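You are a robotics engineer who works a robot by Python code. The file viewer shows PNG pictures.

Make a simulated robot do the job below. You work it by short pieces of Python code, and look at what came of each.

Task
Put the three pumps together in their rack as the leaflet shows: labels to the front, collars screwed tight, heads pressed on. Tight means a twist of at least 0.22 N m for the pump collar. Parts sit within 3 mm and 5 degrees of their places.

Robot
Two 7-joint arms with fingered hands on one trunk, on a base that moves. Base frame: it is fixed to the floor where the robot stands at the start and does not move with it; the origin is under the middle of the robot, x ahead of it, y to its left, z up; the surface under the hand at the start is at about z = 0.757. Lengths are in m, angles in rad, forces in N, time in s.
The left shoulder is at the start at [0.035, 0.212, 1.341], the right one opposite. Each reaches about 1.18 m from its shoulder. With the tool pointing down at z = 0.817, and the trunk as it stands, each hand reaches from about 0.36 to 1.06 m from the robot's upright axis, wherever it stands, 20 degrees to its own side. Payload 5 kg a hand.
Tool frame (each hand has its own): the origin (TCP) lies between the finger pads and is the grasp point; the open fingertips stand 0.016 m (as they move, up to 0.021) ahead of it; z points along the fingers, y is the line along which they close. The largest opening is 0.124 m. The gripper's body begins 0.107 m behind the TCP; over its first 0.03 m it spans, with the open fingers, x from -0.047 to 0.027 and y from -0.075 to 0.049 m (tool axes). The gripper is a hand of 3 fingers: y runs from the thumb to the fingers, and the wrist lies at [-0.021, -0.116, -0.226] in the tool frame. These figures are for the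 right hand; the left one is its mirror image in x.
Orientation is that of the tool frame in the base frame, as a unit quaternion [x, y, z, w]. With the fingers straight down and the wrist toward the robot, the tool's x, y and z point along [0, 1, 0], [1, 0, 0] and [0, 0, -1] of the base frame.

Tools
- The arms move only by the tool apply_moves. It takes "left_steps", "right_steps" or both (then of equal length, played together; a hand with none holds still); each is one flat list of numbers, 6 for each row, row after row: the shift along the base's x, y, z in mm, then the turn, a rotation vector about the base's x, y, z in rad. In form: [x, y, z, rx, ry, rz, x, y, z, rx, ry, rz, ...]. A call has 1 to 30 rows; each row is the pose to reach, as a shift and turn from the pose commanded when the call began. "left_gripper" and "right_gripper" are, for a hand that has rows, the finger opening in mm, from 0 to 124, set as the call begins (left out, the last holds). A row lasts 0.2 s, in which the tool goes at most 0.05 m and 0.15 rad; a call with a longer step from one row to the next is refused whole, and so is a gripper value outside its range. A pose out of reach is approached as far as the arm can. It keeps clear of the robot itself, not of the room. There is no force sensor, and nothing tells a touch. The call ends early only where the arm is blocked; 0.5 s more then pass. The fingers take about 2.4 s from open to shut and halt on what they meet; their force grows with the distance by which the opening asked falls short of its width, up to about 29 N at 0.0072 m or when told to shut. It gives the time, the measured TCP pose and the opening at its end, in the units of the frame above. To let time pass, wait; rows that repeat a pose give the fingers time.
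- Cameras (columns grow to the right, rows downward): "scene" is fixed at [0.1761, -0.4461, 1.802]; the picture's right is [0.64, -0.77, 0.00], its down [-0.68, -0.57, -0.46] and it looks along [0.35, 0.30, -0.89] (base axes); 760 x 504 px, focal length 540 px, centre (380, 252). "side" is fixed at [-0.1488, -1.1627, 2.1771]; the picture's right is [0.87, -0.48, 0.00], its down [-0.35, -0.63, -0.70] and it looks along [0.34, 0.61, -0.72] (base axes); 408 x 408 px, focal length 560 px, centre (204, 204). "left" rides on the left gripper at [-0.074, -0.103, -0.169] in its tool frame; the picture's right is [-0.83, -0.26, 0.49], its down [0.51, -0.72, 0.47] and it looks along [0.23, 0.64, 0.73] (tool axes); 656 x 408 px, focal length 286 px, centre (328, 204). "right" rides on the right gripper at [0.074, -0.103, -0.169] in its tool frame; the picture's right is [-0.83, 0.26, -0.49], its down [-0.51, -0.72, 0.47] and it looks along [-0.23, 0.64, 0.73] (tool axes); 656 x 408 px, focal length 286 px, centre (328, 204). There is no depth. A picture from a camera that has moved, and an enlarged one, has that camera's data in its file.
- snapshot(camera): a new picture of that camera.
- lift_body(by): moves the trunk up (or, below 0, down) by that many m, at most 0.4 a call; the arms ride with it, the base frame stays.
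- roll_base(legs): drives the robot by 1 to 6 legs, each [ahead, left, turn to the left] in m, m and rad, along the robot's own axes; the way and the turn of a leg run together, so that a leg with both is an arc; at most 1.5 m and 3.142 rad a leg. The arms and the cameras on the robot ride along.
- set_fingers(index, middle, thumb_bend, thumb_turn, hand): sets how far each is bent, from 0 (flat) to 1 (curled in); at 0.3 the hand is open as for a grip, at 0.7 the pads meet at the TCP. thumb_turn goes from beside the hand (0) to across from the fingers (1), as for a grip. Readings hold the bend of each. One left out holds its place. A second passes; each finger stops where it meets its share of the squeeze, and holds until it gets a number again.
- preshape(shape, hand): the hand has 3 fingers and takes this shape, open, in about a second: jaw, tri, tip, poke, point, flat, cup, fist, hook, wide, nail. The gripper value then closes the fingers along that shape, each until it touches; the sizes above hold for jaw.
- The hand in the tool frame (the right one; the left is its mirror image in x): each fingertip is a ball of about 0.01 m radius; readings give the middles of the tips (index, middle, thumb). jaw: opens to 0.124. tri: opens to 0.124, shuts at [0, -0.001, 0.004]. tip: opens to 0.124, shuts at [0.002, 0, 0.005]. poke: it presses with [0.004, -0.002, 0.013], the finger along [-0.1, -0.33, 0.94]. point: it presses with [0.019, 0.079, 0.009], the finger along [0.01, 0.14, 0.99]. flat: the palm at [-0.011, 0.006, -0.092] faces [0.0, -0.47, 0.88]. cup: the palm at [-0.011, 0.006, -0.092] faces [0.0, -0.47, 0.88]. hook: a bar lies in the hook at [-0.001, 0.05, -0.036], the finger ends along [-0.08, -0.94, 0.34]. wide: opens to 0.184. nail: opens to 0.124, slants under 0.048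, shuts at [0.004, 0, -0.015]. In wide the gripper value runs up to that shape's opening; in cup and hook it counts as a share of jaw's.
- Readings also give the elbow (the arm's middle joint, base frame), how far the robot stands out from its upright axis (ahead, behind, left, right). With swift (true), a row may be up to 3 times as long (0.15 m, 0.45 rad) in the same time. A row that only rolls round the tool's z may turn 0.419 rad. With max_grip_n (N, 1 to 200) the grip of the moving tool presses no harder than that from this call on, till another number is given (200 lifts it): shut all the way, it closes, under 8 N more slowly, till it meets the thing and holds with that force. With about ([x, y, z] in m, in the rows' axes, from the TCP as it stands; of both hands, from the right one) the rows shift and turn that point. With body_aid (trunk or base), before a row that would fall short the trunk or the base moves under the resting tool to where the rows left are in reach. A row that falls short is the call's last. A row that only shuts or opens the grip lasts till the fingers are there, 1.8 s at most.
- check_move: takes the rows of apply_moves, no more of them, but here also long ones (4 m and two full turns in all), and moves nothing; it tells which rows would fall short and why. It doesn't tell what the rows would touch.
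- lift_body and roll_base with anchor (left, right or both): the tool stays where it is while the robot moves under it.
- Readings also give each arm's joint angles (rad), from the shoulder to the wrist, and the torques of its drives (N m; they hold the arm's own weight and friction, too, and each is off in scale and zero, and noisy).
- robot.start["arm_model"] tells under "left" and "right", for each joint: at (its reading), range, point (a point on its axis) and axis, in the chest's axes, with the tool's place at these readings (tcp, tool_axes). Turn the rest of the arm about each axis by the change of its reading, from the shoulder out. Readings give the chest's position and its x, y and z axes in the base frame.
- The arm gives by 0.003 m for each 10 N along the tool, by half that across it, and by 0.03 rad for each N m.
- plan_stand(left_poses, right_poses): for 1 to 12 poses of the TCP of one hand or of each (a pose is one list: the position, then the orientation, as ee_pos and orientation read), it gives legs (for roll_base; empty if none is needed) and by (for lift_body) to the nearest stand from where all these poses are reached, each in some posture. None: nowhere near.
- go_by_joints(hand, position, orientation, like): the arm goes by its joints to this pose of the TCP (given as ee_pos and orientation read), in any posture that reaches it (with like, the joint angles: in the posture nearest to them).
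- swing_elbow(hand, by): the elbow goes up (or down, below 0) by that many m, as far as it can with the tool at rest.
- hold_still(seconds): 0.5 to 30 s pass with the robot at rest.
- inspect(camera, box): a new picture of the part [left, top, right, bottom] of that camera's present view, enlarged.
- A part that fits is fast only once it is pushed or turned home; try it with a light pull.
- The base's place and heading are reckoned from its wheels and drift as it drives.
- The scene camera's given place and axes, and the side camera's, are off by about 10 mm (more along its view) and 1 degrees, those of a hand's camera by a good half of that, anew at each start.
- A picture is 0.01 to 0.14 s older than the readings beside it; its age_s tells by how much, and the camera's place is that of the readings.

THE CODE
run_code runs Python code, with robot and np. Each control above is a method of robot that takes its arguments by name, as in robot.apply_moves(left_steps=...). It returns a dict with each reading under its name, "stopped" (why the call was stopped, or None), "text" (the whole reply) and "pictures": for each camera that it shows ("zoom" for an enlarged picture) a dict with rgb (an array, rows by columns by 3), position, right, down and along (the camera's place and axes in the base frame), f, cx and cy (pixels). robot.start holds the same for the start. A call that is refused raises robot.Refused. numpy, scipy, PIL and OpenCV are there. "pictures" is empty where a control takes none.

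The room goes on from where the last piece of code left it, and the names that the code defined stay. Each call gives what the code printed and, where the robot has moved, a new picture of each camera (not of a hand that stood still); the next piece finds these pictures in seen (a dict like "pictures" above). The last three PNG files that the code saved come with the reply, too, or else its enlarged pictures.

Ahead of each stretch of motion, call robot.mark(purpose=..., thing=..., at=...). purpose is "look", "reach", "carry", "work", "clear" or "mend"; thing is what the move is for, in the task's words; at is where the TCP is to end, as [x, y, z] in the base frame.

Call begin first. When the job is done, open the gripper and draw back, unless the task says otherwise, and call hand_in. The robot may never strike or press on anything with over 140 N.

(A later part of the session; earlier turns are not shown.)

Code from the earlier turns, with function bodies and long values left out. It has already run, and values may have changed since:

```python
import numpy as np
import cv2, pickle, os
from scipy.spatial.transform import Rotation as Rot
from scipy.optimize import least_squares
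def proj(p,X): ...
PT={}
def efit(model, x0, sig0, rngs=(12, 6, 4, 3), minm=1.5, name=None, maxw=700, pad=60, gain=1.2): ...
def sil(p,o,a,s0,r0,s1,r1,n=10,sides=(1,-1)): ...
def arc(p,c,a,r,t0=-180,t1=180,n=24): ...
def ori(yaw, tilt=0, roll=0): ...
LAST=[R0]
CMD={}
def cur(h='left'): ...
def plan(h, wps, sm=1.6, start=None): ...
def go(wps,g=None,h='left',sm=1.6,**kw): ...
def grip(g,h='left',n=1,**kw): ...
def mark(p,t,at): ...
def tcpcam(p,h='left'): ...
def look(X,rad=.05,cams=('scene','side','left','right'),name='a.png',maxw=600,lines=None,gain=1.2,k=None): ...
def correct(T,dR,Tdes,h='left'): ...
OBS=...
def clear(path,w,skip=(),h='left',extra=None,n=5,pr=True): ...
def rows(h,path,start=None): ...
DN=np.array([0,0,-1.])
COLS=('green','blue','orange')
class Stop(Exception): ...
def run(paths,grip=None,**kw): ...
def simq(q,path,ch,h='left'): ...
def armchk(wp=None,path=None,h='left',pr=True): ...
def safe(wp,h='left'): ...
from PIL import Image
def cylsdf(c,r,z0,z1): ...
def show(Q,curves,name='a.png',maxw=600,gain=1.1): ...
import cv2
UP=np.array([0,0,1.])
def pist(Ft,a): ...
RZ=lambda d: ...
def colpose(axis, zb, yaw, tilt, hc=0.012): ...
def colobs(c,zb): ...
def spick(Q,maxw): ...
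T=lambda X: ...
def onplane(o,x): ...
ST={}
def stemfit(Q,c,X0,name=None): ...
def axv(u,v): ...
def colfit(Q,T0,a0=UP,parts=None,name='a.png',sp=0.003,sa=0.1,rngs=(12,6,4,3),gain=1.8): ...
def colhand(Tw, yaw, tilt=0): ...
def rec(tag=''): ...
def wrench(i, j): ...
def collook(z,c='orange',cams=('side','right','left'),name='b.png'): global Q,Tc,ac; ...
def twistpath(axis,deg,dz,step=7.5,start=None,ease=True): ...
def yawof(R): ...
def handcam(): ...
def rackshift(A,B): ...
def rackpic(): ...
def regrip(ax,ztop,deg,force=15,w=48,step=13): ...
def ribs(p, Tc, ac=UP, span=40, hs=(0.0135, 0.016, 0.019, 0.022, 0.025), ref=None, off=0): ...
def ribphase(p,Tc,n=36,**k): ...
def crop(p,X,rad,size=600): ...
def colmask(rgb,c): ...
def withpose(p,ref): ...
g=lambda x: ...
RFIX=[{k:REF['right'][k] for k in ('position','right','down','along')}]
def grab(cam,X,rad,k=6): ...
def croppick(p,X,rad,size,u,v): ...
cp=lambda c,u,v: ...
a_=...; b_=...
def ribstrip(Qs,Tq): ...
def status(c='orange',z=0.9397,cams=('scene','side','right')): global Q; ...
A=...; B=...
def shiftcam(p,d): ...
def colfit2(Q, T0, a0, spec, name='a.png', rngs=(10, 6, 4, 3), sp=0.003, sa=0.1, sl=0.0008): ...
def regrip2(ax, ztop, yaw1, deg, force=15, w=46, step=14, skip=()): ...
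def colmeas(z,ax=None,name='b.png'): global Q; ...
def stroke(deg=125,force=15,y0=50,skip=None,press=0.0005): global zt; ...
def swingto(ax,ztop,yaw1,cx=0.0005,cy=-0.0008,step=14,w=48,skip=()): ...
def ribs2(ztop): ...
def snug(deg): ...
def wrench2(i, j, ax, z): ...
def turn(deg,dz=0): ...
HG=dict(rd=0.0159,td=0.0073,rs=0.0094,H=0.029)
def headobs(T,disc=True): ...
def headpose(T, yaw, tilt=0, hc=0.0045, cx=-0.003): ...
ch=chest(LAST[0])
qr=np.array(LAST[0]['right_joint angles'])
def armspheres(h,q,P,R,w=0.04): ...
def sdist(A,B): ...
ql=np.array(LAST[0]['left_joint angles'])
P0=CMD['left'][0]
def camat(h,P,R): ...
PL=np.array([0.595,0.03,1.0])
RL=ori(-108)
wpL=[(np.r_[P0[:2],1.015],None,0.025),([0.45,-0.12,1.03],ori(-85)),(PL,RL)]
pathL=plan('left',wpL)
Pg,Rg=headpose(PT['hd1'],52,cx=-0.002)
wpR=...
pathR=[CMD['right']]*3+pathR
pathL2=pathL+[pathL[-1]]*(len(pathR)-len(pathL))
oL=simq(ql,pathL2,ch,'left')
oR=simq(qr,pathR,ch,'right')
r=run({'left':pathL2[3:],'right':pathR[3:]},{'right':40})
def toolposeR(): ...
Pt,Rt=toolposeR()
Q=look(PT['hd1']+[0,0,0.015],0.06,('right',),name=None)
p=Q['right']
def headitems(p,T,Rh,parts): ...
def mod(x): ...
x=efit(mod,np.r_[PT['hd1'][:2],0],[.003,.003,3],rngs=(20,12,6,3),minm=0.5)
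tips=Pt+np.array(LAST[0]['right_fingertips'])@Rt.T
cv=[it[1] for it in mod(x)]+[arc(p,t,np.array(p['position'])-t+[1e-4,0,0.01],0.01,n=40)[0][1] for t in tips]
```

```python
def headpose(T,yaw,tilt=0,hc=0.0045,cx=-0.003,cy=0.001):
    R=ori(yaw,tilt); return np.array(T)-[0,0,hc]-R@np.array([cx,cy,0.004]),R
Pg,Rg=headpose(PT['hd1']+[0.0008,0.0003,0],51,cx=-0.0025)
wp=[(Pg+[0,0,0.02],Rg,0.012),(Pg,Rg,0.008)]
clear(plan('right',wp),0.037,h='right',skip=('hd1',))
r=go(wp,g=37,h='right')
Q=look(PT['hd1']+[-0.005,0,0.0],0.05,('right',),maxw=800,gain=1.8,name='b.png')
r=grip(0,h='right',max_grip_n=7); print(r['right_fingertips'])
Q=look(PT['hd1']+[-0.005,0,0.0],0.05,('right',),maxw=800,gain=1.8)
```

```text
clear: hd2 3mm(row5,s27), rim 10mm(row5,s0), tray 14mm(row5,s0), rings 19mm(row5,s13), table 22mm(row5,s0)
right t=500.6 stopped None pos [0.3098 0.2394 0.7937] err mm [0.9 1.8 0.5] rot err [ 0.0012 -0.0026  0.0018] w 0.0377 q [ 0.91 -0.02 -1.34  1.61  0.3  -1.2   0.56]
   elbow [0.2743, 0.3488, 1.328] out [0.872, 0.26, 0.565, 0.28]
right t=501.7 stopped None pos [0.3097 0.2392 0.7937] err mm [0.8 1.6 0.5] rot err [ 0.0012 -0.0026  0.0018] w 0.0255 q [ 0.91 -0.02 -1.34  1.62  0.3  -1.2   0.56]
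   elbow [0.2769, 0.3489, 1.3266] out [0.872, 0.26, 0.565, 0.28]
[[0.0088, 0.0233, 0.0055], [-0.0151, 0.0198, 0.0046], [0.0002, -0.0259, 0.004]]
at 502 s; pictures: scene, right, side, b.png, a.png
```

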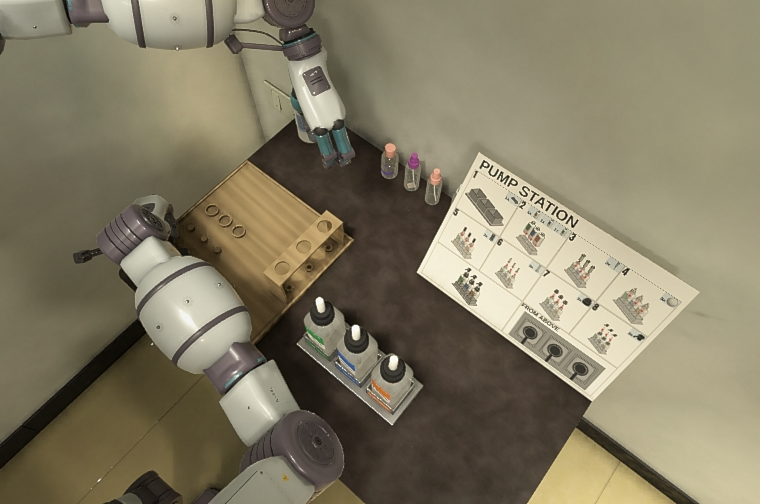

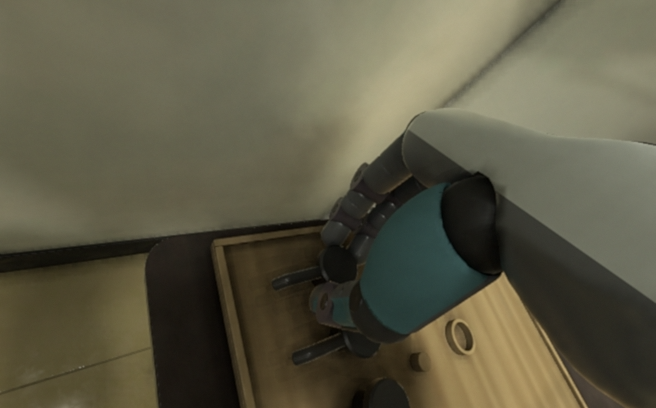

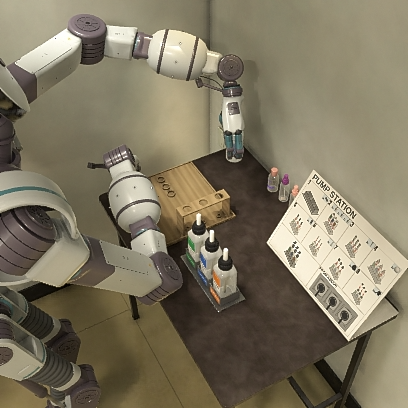

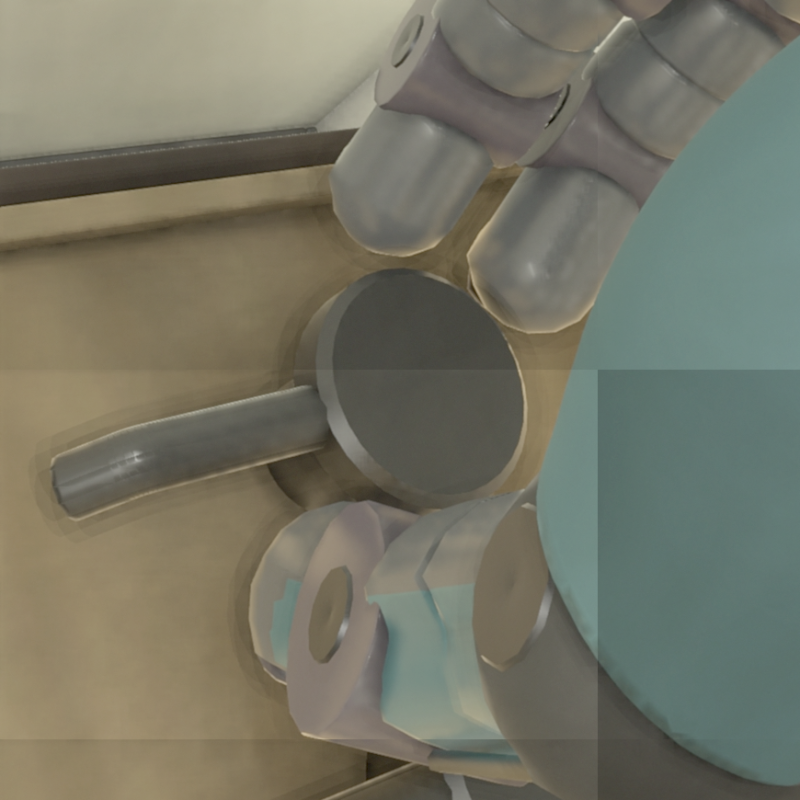

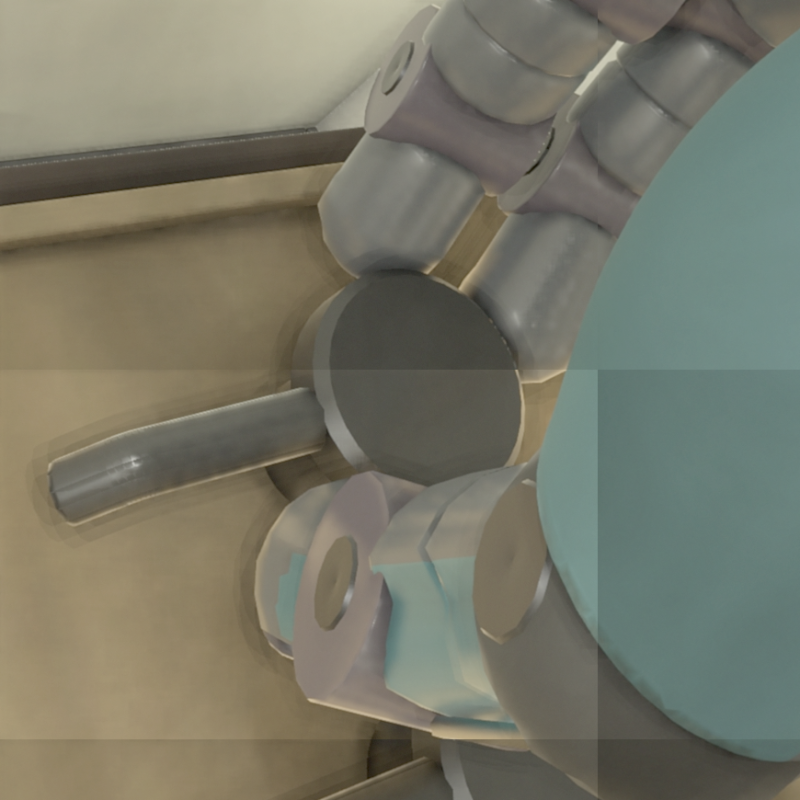

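```python
LFIX=robot.inspect(camera='left',box=[0,0,656,408])['pictures']['zoom']
for c,X0 in (('green',[0.3741,-0.161,0.9785]),('blue',[0.375,-0.238,0.9785]),('orange',[0.3751,-0.3146,0.9785])):
    Qs=look(np.array(X0)-[0,0,0.015],0.035,('scene','side'),name=None)
    x=stemfit(Qs,c,X0,name=None); ST[c]=x[:3]; print(c,x)
Qs=look([ST[c]-[0,0,0.015] for c in COLS],0.035,('scene','side','left'),name=None,k=6)
cv=[]
for c in COLS: cv+=[arc(Qs['side'],ST[c]-[0,0,0.0003],UP,0.0056,n=24)[0][1],arc(Qs['side'],np.r_[ST[c][:2],0.9406],UP,0.016,n=40)[0][1]]
show(Qs,cv,'a.png',630,1.2)
```

```text
fit: n=60/60 med=0.25px inl=1.00
green [ 0.3743 -0.161   0.9784  0.0066]
 fit: n=60/60 med=0.33px inl=0.98
blue [ 0.376  -0.2368  0.9782  0.0066]
 fit: n=60/60 med=0.11px inl=0.93
orange [ 0.3759 -0.315   0.9787  0.0065]
at 502 s; pictures: a.png
```

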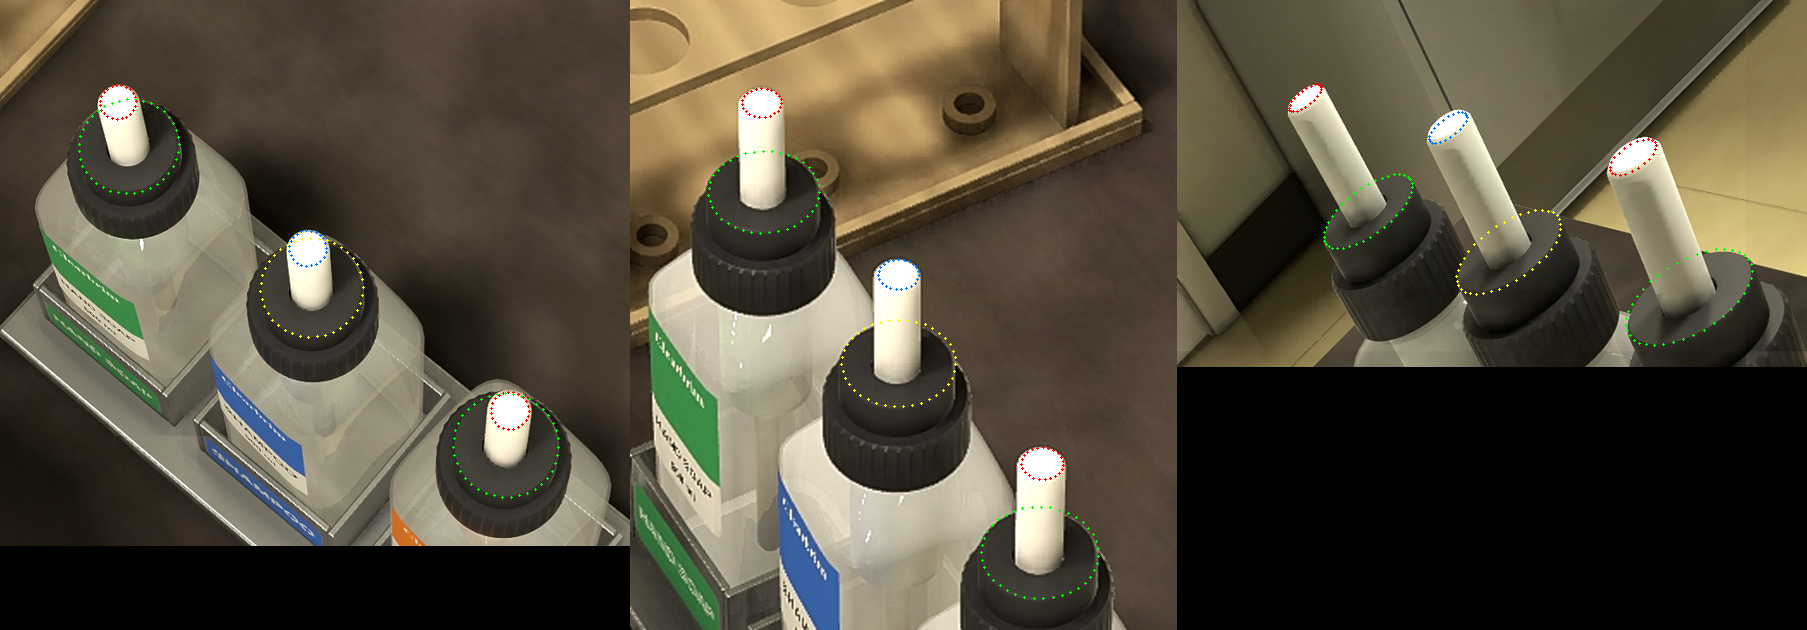

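```python
def holdspheres(P,R,T):
    W=[np.r_[T+[0,0,-0.004],0.0165],np.r_[T+[0,0,-0.02],0.0105],np.r_[T+[-0.03,0,-0.005],0.005],np.r_[T+[-0.044,0,-0.010],0.006]]
    return np.array([np.r_[R.T@(w[:3]-P),w[3]] for w in W])
for c in COLS: OBS['st_'+c]=cylsdf(ST[c],0.0066,0.94,ST[c][2])
def carry(k,c,gap=0.007):
    P,R=CMD['right']; T=PT[k]; ex=holdspheres(P,R,T); OBS.pop(k,None)
    Ph=P+(ST[c]+[0,0,gap+HG['H']]-T)
    mark('carry','pump head for the %s bottle'%c,Ph-[0,0,0.02])
    wp=[(P+[0,0,0.02],None,0.01),(P+[0,-0.005,0.07],None,0.03),([0.315,0.03,0.99],None),([0.335,-0.11,1.035],None)]
    if c!='green': wp+=[([0.345,ST[c][1]+0.04,1.04],None)]
    wp+=[(Ph+[0,0,0.012],None,0.03),(Ph,None,0.012)]
    o=clear(plan('right',wp)[3:],0.026,h='right',extra=ex)
    if o[0][0]<0.004: raise Stop('tight')
    safe(wp,h='right')
    r=go(wp,g=0,h='right',max_grip_n=14); print(r['right_fingertips'],r['right_elbow']); return r
carry('hd1','green')
Q=look(ST['green']+[-0.005,0,0.015],0.045,('scene','side','left','right'),maxw=470,gain=1.5)
```

```text
clear: st_green 5mm(row15,s60), hd2 29mm(row0,s60), col_green 44mm(row15,s60), green 45mm(row15,s60), h_green 46mm(row15,s60)
arm: ok True elbow ymax -0.296 end [ 0.14 -0.63  1.07] forearm [('st_green', 65), ('green', 72)] q [ 0.98  0.71 -0.84  2.26  0.92 -1.38  0.29]
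right t=505.9 stopped None pos [ 0.3745 -0.1579  1.0144] err mm [2.  2.  0.5] rot err [ 0.0012 -0.0026  0.0018] w 0.0218 q [ 0.98  0.71 -0.84  2.26  0.92 -1.38  0.29]
   elbow [0.2752, 0.3485, 1.33] out [0.872, 0.26, 0.565, 0.595]
[[0.0082, 0.0213, 0.0057], [-0.0151, 0.0198, 0.0046], [-0.0005, -0.0233, 0.0043]] [0.1421, -0.6305, 1.0677]
at 506 s; pictures: scene, right, side, a.png
```

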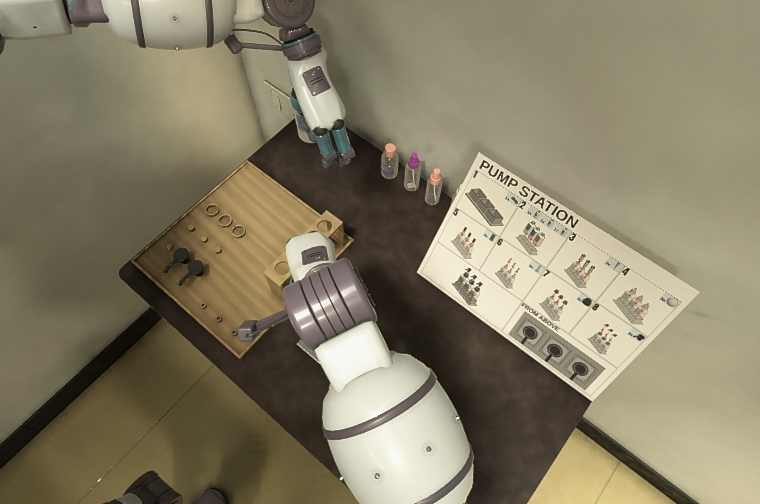

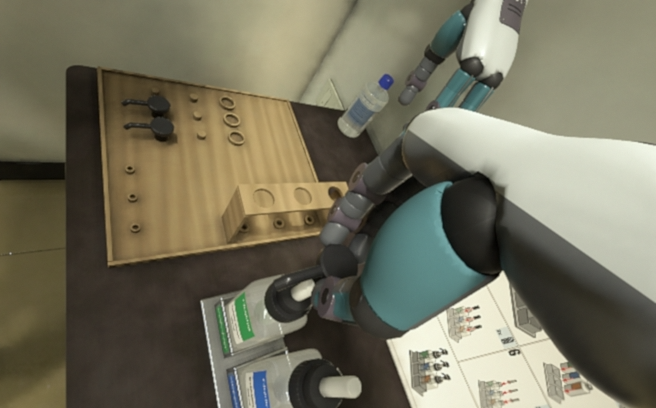

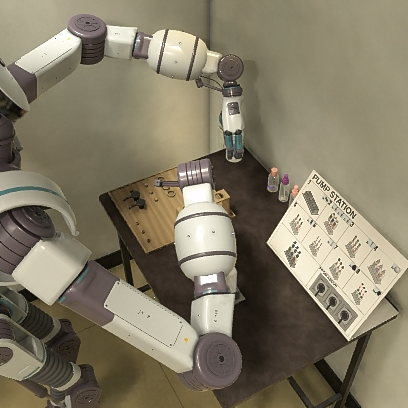

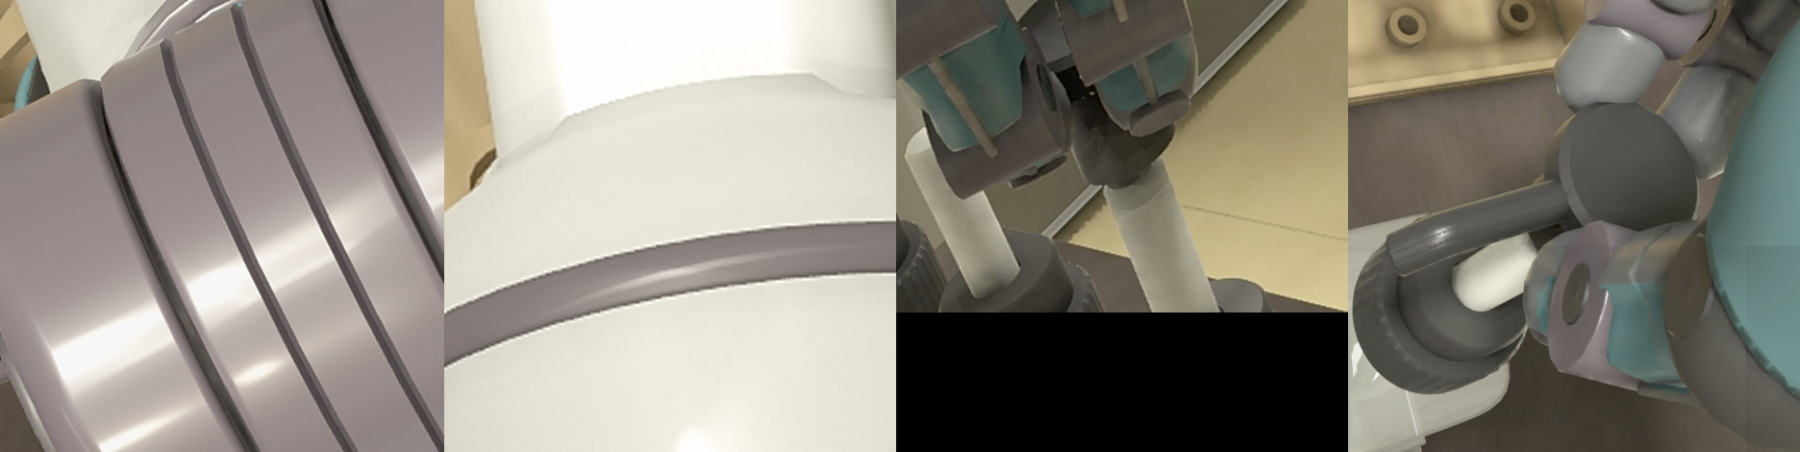

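```python
Q=look(ST['green']+[-0.008,0,0.008],0.042,('left','right'),name=None,k=6)
Th=ST['green']+[0,0,0.036]
cv=[arc(Q['left'],Th,UP,0.0148,n=40)[0][1],arc(Q['left'],Th-[0,0,0.029],UP,0.0094,n=30)[0][1],arc(Q['left'],ST['green'],UP,0.0056,n=24)[0][1],arc(Q['left'],np.r_[ST['green'][:2],0.9406],UP,0.016,n=40)[0][1]]
show(Q,cv,'a.png',900,2.0)
```

```text
at 506 s; pictures: a.png
```

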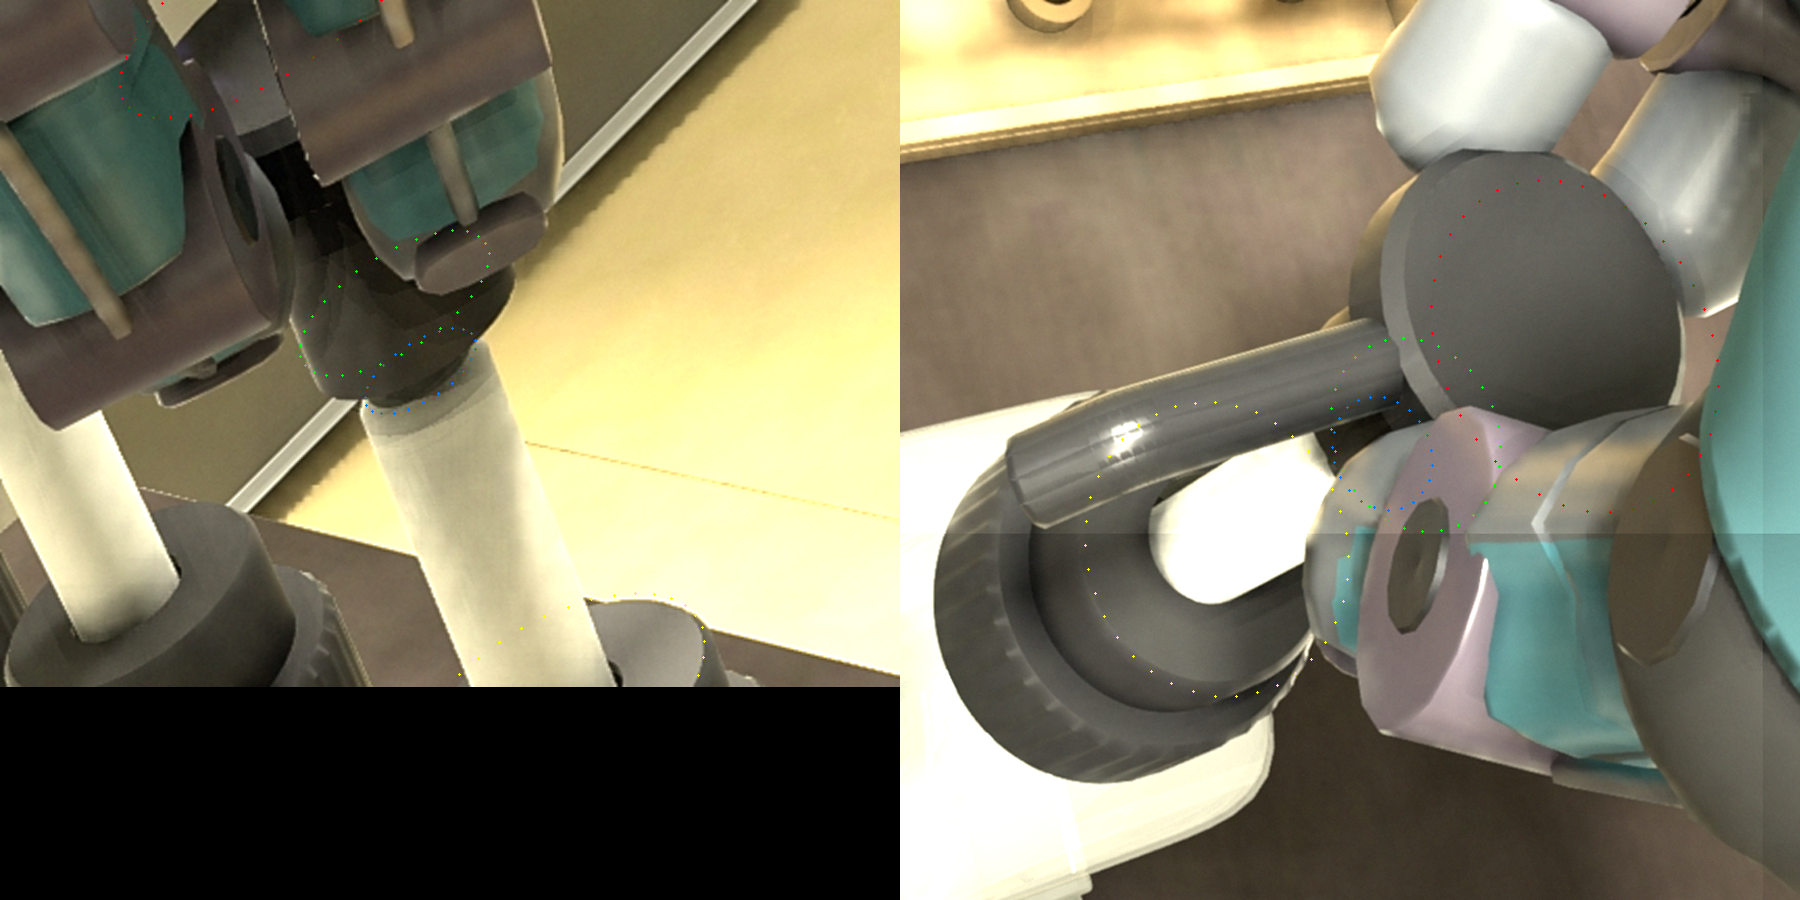

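```python
def Rhead(x): return Rot.from_rotvec([x[0],x[1],0]).as_matrix()@RZ(x[2])
def headfit(Q,c,T0,spec,R0=(0,0,0),rngs=(20,14,8,5,3),name='a.png',stemz=None,sz=0.0015,sa=0.04):
    S=ST[c]; Cz=np.r_[S[:2],0.9406]
    def mod(x):
        T=x[:3]; Rh=Rhead(x[3:6]); it=[]
        for cam,d in (('left',x[6:9]),('right',x[9:12])):
            p=Q[cam]; it+=headitems(p,T+d,Rh,spec[cam])
            for s in spec[cam]:
                if s[0]=='stem': it+=[sil(p,S+d,DN,s[2],0.00655,s[3],0.00655,10)[k] for k in s[1]]
                if s[0]=='col': it+=arc(p,Cz+d,UP,0.016,s[1],s[2],16)
                if s[0]=='knurl': it+=arc(p,Cz+d-[0,0,0.031],UP,0.021,s[1],s[2],16)
                if s[0]=='stemtop': it+=arc(p,S+d-[0,0,0.0003],UP,0.0056,s[1],s[2],10)
        return it
    x=efit(mod,np.r_[T0,R0,np.zeros(6)],np.r_[.003,.003,sz,sa,sa,3,[.0005]*6],rngs=rngs,minm=0.5,name=name,maxw=900,gain=2.2,pad=25)
    print(' head top',x[:3],'tilt',x[3:5],'yaw %.1f'%x[5],'cam',x[6:9],x[9:12])
    B=x[:3]-Rhead(x[3:6])[:,2]*HG['H']; print(' socket mouth - stem top',(B-S)*1000)
    return x
spec={'left':[('bot',-85,85),('sil',0,0.021),('stem',(0,1),0.005,0.03),('col',90,170)],
      'right':[('top',-15,0),('top',160,345),('edge',-80,-20),('low',-70,-20),('spout',),('col',-10,110),('knurl',-10,70)]}
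xh=headfit(Q,'green',ST['green']+[-0.001,0.003,0.035],spec)
```

```text
fit: n=181/192 med=0.46px inl=0.78
 head top [ 0.3742 -0.1588  1.0116] tilt [-0.0782  0.0314] yaw 2.1 cam [ 0.0001  0.0001 -0.0007] [-0.0027  0.0012  0.0042]
 socket mouth - stem top [-0.9566 -0.0794  4.3296]
at 506 s; pictures: a.png
```

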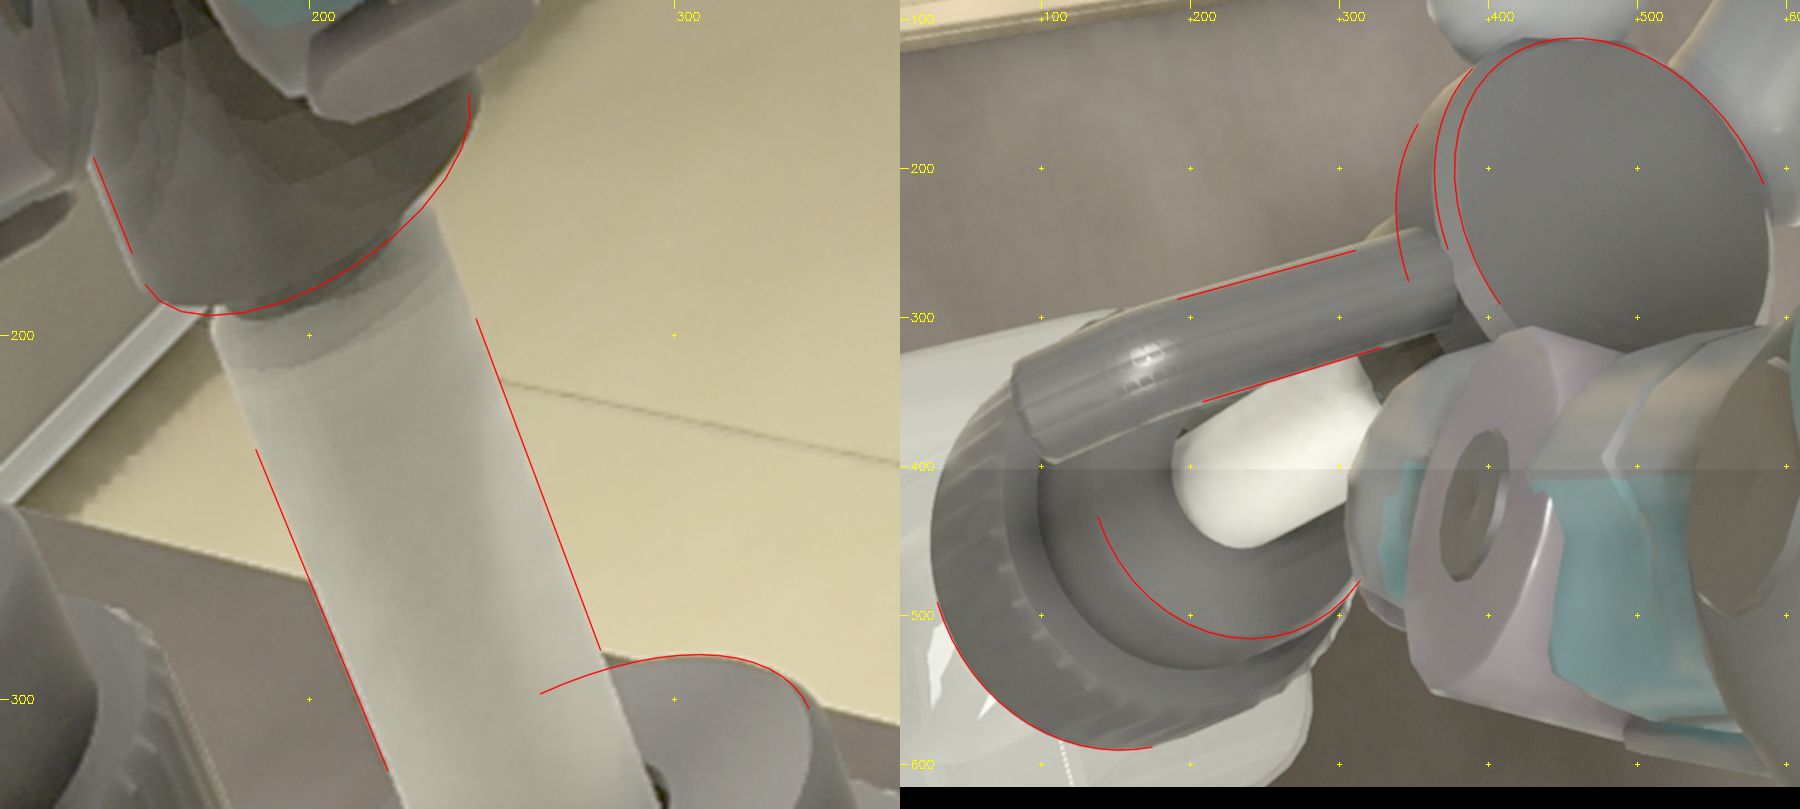

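```python
a_=r['pictures']['right']['rgb']; b_=robot.snapshot(camera='right')['pictures']['right']['rgb']
def cr(im): return cv2.resize((255*(im[225:325,265:375]/255.)**0.55).astype(np.uint8),None,fx=8,fy=8,interpolation=cv2.INTER_CUBIC)
A,B=cr(a_),cr(b_)
for im in (A,B):
    for g in range(0,880,80): im[::4,g]=(255,255,0)
    for g in range(0,800,80): im[g,::4]=(255,255,0)
Image.fromarray(np.hstack([A,B])).save('a.png')
import glob; print(os.getcwd(),sorted(glob.glob('*zoom*'))[-5:])
```

```text
Traceback (most recent call last):
  File "code264", line 1, in <module>
    a_=r['pictures']['right']['rgb']; b_=robot.snapshot(camera='right')['pictures']['right']['rgb']
       ~~~~~~~~~~~~~^^^^^^^^^
KeyError: 'right'
at 506 s; pictures: none, as the robot has not moved
```

```python
import glob
fs=sorted(glob.glob('pics/*'),key=os.path.getmtime); print(len(fs)); print([os.path.basename(f) for f in fs[-70:]])
```

```text
4314
['911_zoom.json', '471_side.json', '757_zoom.json', '000_right.json', '1711_zoom.json', '509_zoom.json', '1894_left.png', '1549_zoom.png', '797_zoom.png', '506_zoom.json', '1873_zoom.png', '000_side.png', '382_right.json', '372_zoom.json', '1078_side.png', '1744_zoom.json', '1633_zoom.json', '1802_side.png', '905_right.json', '1275_zoom.json', '1995_zoom.json', '1791_left.json', '125_zoom.json', '1698_zoom.json', '1806_zoom.json', '1735_left.png', '1858_zoom.png', '1700_zoom.json', '833_zoom.png', '1833_left.json', '1702_left.png', '1741_zoom.json', '1146_zoom.json', '836_side.json', '1625_zoom.json', '1615_zoom.png', '955_zoom.json', '1409_zoom.json', '1057_scene.json', '1544_zoom.json', '723_zoom.png', '1667_zoom.json', '956_left.json', '1659_zoom.json', '1336_right.json', '149_zoom.png', '1760_zoom.json', '1240_zoom.json', '1777_zoom.png', '1208_right.png',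 '131_zoom.json', '1468_side.png', '729_right.json', '331_zoom.png', '346_zoom.json', '640_zoom.png', '1735_left.json', '031_zoom.png', '542_zoom.png', '1538_zoom.png', '749_side.json', '933_scene.png', '1166_zoom.png', '1396_zoom.png', '1159_left.png', '1492_left.json', '1578_zoom.png', '503_side.png', '564_zoom.json', '924_side.png']
at 506 s; pictures: none, as the robot has not moved
```

```python
fr=sorted(glob.glob('pics/*_right.png'),key=lambda f:int(os.path.basename(f).split('_')[0])); print(fr[-4:])
def cr(im): return cv2.resize((255*(im[225:325,265:375]/255.)**0.55).astype(np.uint8),None,fx=8,fy=8,interpolation=cv2.INTER_CUBIC)
A,B=[cr(np.array(Image.open(f).convert('RGB'))) for f in fr[-2:]]
for im in (A,B):
    for g in range(0,880,80): im[::4,g]=(255,255,0)
    for g in range(0,800,80): im[g,::4]=(255,255,0)
Image.fromarray(np.hstack([A,B])).save('a.png')
```

```text
['pics/1932_right.png', 'pics/1942_right.png', 'pics/1967_right.png', 'pics/1994_right.png']
at 506 s; pictures: a.png
```

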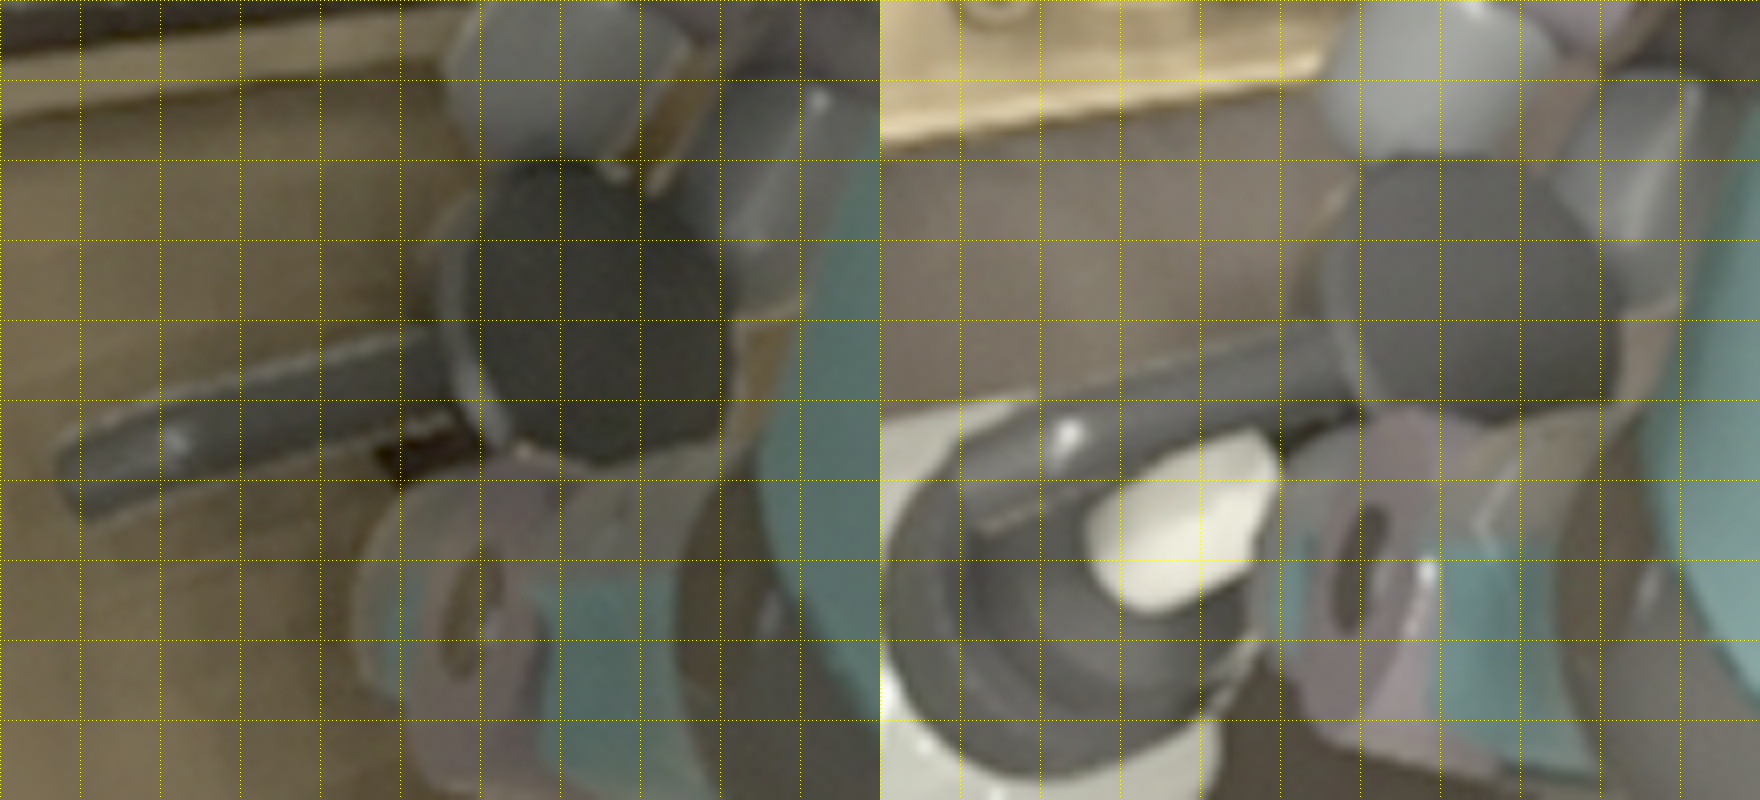

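```python
spec={'left':[('bot',-88,88),('sil',0,0.020),('stem',(0,1),0.005,0.03),('col',110,170)],
      'right':[('top',-30,25),('top',170,330),('edge',-70,-20),('edge',15,35),('low',-75,-30),('spout',),('bot',-88,-62),('bot',0,30),('col',-10,110),('knurl',-10,70),('stem',(1,),0.022,0.036)]}
xh=headfit(Q,'green',xh[:3],spec,R0=(0,0.02,2),rngs=(14,10,8,5,3),sa=0.03)
```

```text
fit: n=236/250 med=0.89px inl=0.67
 head top [ 0.3753 -0.1577  1.0119] tilt [-0.0128  0.0305] yaw 3.1 cam [ 0.0003  0.0001 -0.0005] [-0.0007  0.0012 -0.0004]
 socket mouth - stem top [0.0819 2.9215 4.5348]
at 506 s; pictures: a.png
```

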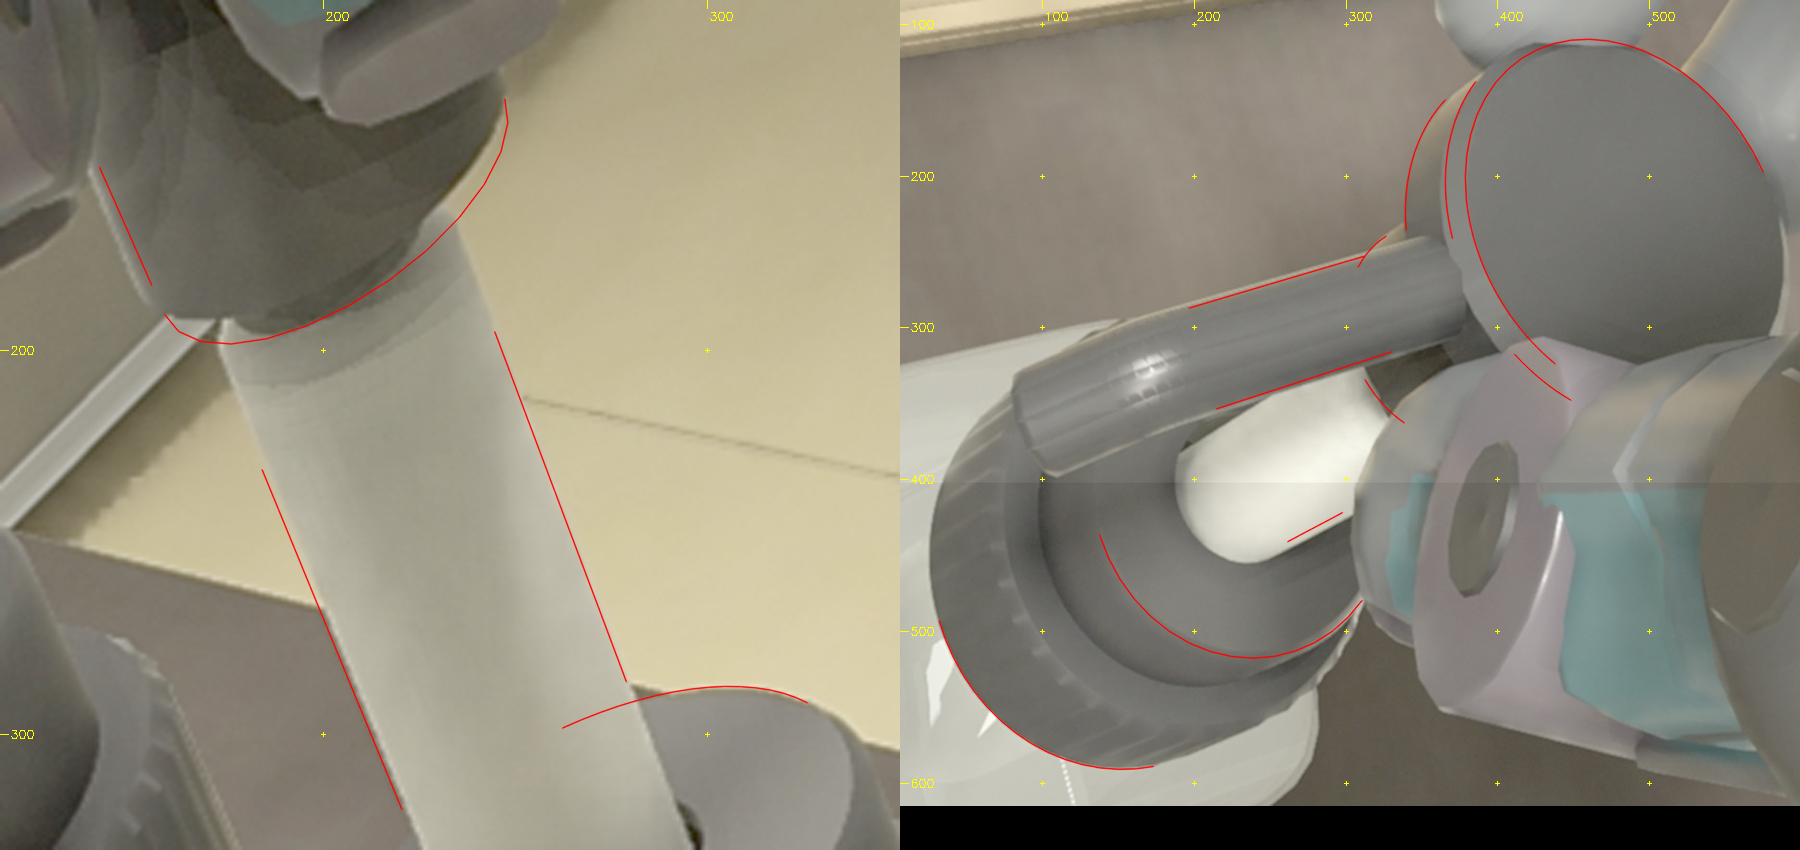

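```python
QL=look(ST['green']+[0,0.002,0.006],0.018,('left',),name=None,k=6)
QR=look(ST['green']+[-0.008,0.002,0.008],0.022,('right',),name=None,k=6)
def gam(Q,g):
    return {k:dict(p,rgb=(255*(p['rgb']/255.)**g)) for k,p in Q.items()}
QQ={**QL,**QR}
show(gam(QQ,0.55),[],'a.png',900,1.0)
```

```text
at 506 s; pictures: a.png
```

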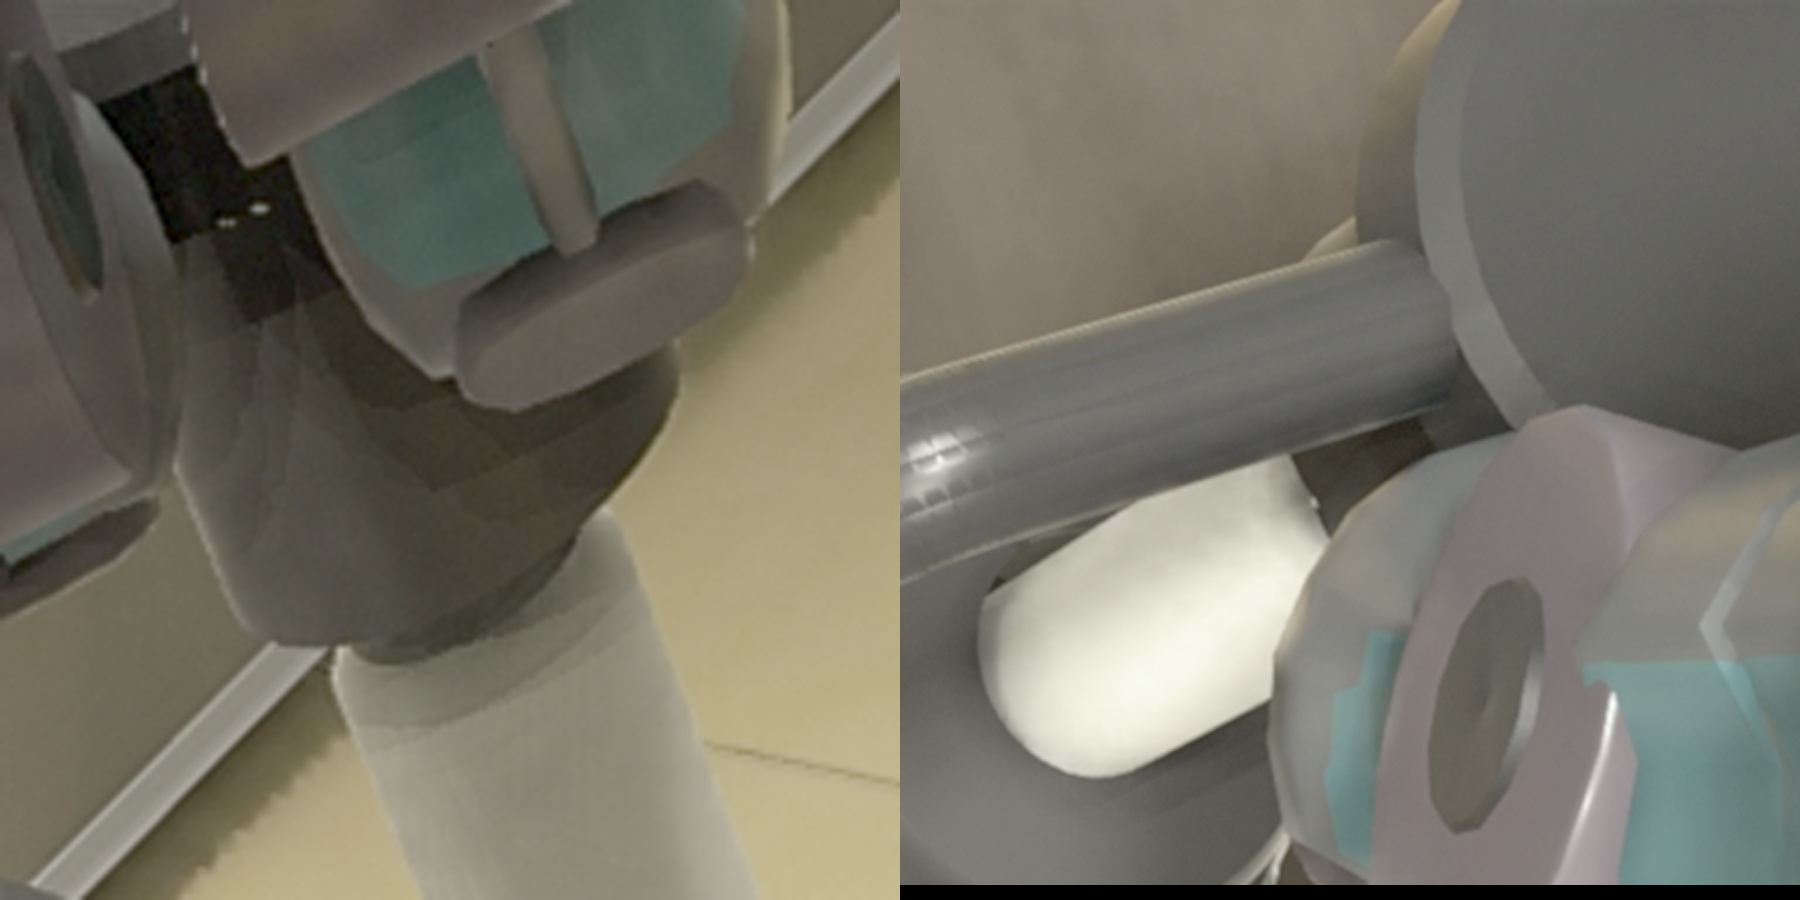

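```python
def pdist(p,uv,curve):
    L=proj(p,curve)[:,:2]; a=L[:-1]; d=L[1:]-a; t=np.clip(((uv-a)*d).sum(1)/(d*d).sum(1),0,1); e=uv-a-t[:,None]*d
    n=np.linalg.norm(e,axis=1); i=n.argmin(); return n[i]*np.sign(d[i,0]*e[i,1]-d[i,1]*e[i,0])
def pickfit(picks,c,x0,sa=0.04,sc=0.0006):
    S=ST[c]
    def curve(x,cam,p,kind):
        d=x[6:9] if cam=='left' else x[9:12]; T=x[:3]+d; Rh=Rhead(x[3:6]); a=Rh[:,2]
        if kind=='bot': return arc(p,T-a*HG['H'],a,x[12],-130,130,60)[0][1]
        if kind=='top': return arc(p,T,a,x[13]-0.0012,-180,180,90)[0][1]
        if kind=='edge': return arc(p,T-a*0.0012,a,x[13],-180,180,90)[0][1]
        if kind=='low': return arc(p,T-a*HG['td'],a,x[13],-120,120,60)[0][1]
        if kind[:3]=='sil': return sil(p,T,-a,0.0,x[12],0.034,x[12],4)[int(kind[3])][1]
        if kind[:5]=='spout': return sil(p,T+Rh@[-0.012,0,-0.0047],Rh@np.array([-1,0,-0.03]),0,0.0037,0.032,0.0037,4)[int(kind[5])][1]
        if kind=='stop': return arc(p,S+d,UP,0.0056,-180,180,60)[0][1]
        if kind[:4]=='stem': return sil(p,S+d,DN,-0.003,0.00655,0.045,0.00655,4)[int(kind[4])][1]
        if kind=='sbase': return arc(p,np.r_[S[:2],0.9406]+d,UP,0.00655,-120,120,40)[0][1]
    sg=np.r_[.004,.004,.002,sa,sa,4,[sc]*6,.0003,.0003]; x0=np.r_[x0[:6],np.zeros(6),HG['rs'],HG['rd']]
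    def f(y,raw=False):
        x=x0+y*sg; r_=[]
        for cam,kind,(p,u,v) in picks:
            dd=np.linalg.norm(np.array(p['position'])-S); r_.append(pdist(p,np.array([u,v]),curve(x,cam,p,kind))*dd/p['f']/0.00015)
        return np.array(r_) if raw else np.r_[r_,y]
    s=least_squares(f,np.zeros(14),loss='soft_l1',diff_step=None); x=x0+s.x*sg
    sd=np.sqrt(np.diag(np.linalg.inv(s.jac.T@s.jac)))*sg
    print(' res',np.round(f(s.x,True)*0.15,2))
    print(' head top',x[:3],'tilt',x[3:5],'+-',sd[3:5],'yaw %.1f'%x[5],'cam',x[6:9],x[9:12],'r',x[12:])
    print(' socket mouth - stem top',(x[:3]-Rhead(x[3:6])[:,2]*HG['H']-S)*1000)
    return x
pk=spick(QQ,900)
def P_(cam,kind,pts): return [(cam,kind,pk(cam,*uv)) for uv in pts]
picks=P_('left','bot',[(247,630),(290,645),(340,646),(600,513),(640,465),(668,420),(681,378)])+P_('left','sil0',[(176,470),(240,615)])
picks+=P_('left','stop',[(350,655),(400,664),(470,640),(530,602),(578,545)])+P_('left','stem0',[(335,685),(420,898)])+P_('left','stem1',[(630,540),(760,898)])
picks+=P_('right','bot',[(1303,260),(1325,237),(1355,216),(1290,457),(1310,500),(1330,538)])
picks+=P_('right','low',[(1356,200),(1372,120),(1410,40),(1420,420),(1438,450)])+P_('right','edge',[(1415,160),(1428,80),(1425,250),(1470,370),(1515,428)])+P_('right','top',[(1460,160),(1475,60),(1480,280),(1520,365),(1555,410)])
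picks+=P_('right','spout0',[(905,378),(1370,243)])+P_('right','spout1',[(905,580),(1440,405)])
picks+=P_('right','stem1',[(1160,760),(1268,700)])+P_('right','sbase',[(979,640),(1000,715),(1050,765),(1100,778)])
pk=spick(Q,900)
picks+=P_('right','edge',[(1683,350),(1660,260),(1600,180),(1530,151)])
for cam,kind,(p,u,v) in picks[:0]: pass
for k in (0,1): print(proj(QQ['right'],sil(QQ['right'],xh[:3]+[-0.02,0,-0.005],[-1,0,0],0,0.0036,0.018,0.0036,2)[k][1]))
xp=pickfit(picks,'green',np.r_[xh[:2],1.013,0,0.02,2.5])
```

```text
[[162.7439 108.0543]
 [ 45.484  134.8731]]
[[176.7726 171.9383]
 [ 59.2003 202.0669]]
 res [ 0.07 -0.07  0.01  0.09 -0.05 -0.03  0.07  0.18 -0.16 -0.02 -0.03 -0.04  0.04 -0.01 -0.1   0.01 -0.01  0.2  -0.1  -0.04  0.14 -0.3  -0.05  0.5
  0.09 -0.02  0.17 -0.04  0.09  0.13  0.09  0.08  0.21  0.04 -0.39 -0.17 -0.33 -0.19 -0.2   0.16  0.24 -0.76 -0.24 -0.16  0.    0.44 -0.   -0.1
 -0.04  0.06 -0.16  0.18 -0.25]
 head top [ 0.3747 -0.1575  1.0126] tilt [-0.0032 -0.022 ] +- [0.0053 0.0078] yaw 2.2 cam [-0.0002 -0.0001  0.0004] [-0.0017  0.0005  0.0004] r [0.0098 0.0154]
 socket mouth - stem top [1.0195 3.4586 5.2482]
at 506 s; pictures: none, as the robot has not moved
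```

```python
Bm=ST['green']+[0.0005,0.0033,0.0052]
dR=RZ(-3.0)
Pn,Rn=correct(Bm,dR,ST['green']+[0,0,0.0015],h='right')
go([(Pn+[0,0,0.003],Rn,0.003),(Pn,Rn,0.003)],h='right')
def headviews(c,z=0.004,name='a.png'):
    global QQ
    QL=look(ST[c]+[0,0.001,z],0.018,('left',),name=None,k=6); QR=look(ST[c]+[-0.008,0.001,z+0.003],0.024,('right',),name=None,k=6)
    QQ={**QL,**QR}; show(gam(QQ,0.55),[],name,900,1.0)
headviews('green')
```

```text
right t=506.9 stopped None pos [ 0.3726 -0.1615  1.0088] err mm [ 0.7  1.6 -1.4] rot err [0.0026 0.0012 0.001 ] w 0.0227 q [ 0.96  0.71 -0.84  2.27  0.88 -1.39  0.35]
   elbow [0.2752, 0.3485, 1.33] out [0.872, 0.26, 0.565, 0.596]
at 507 s; pictures: scene, right, side, a.png
```

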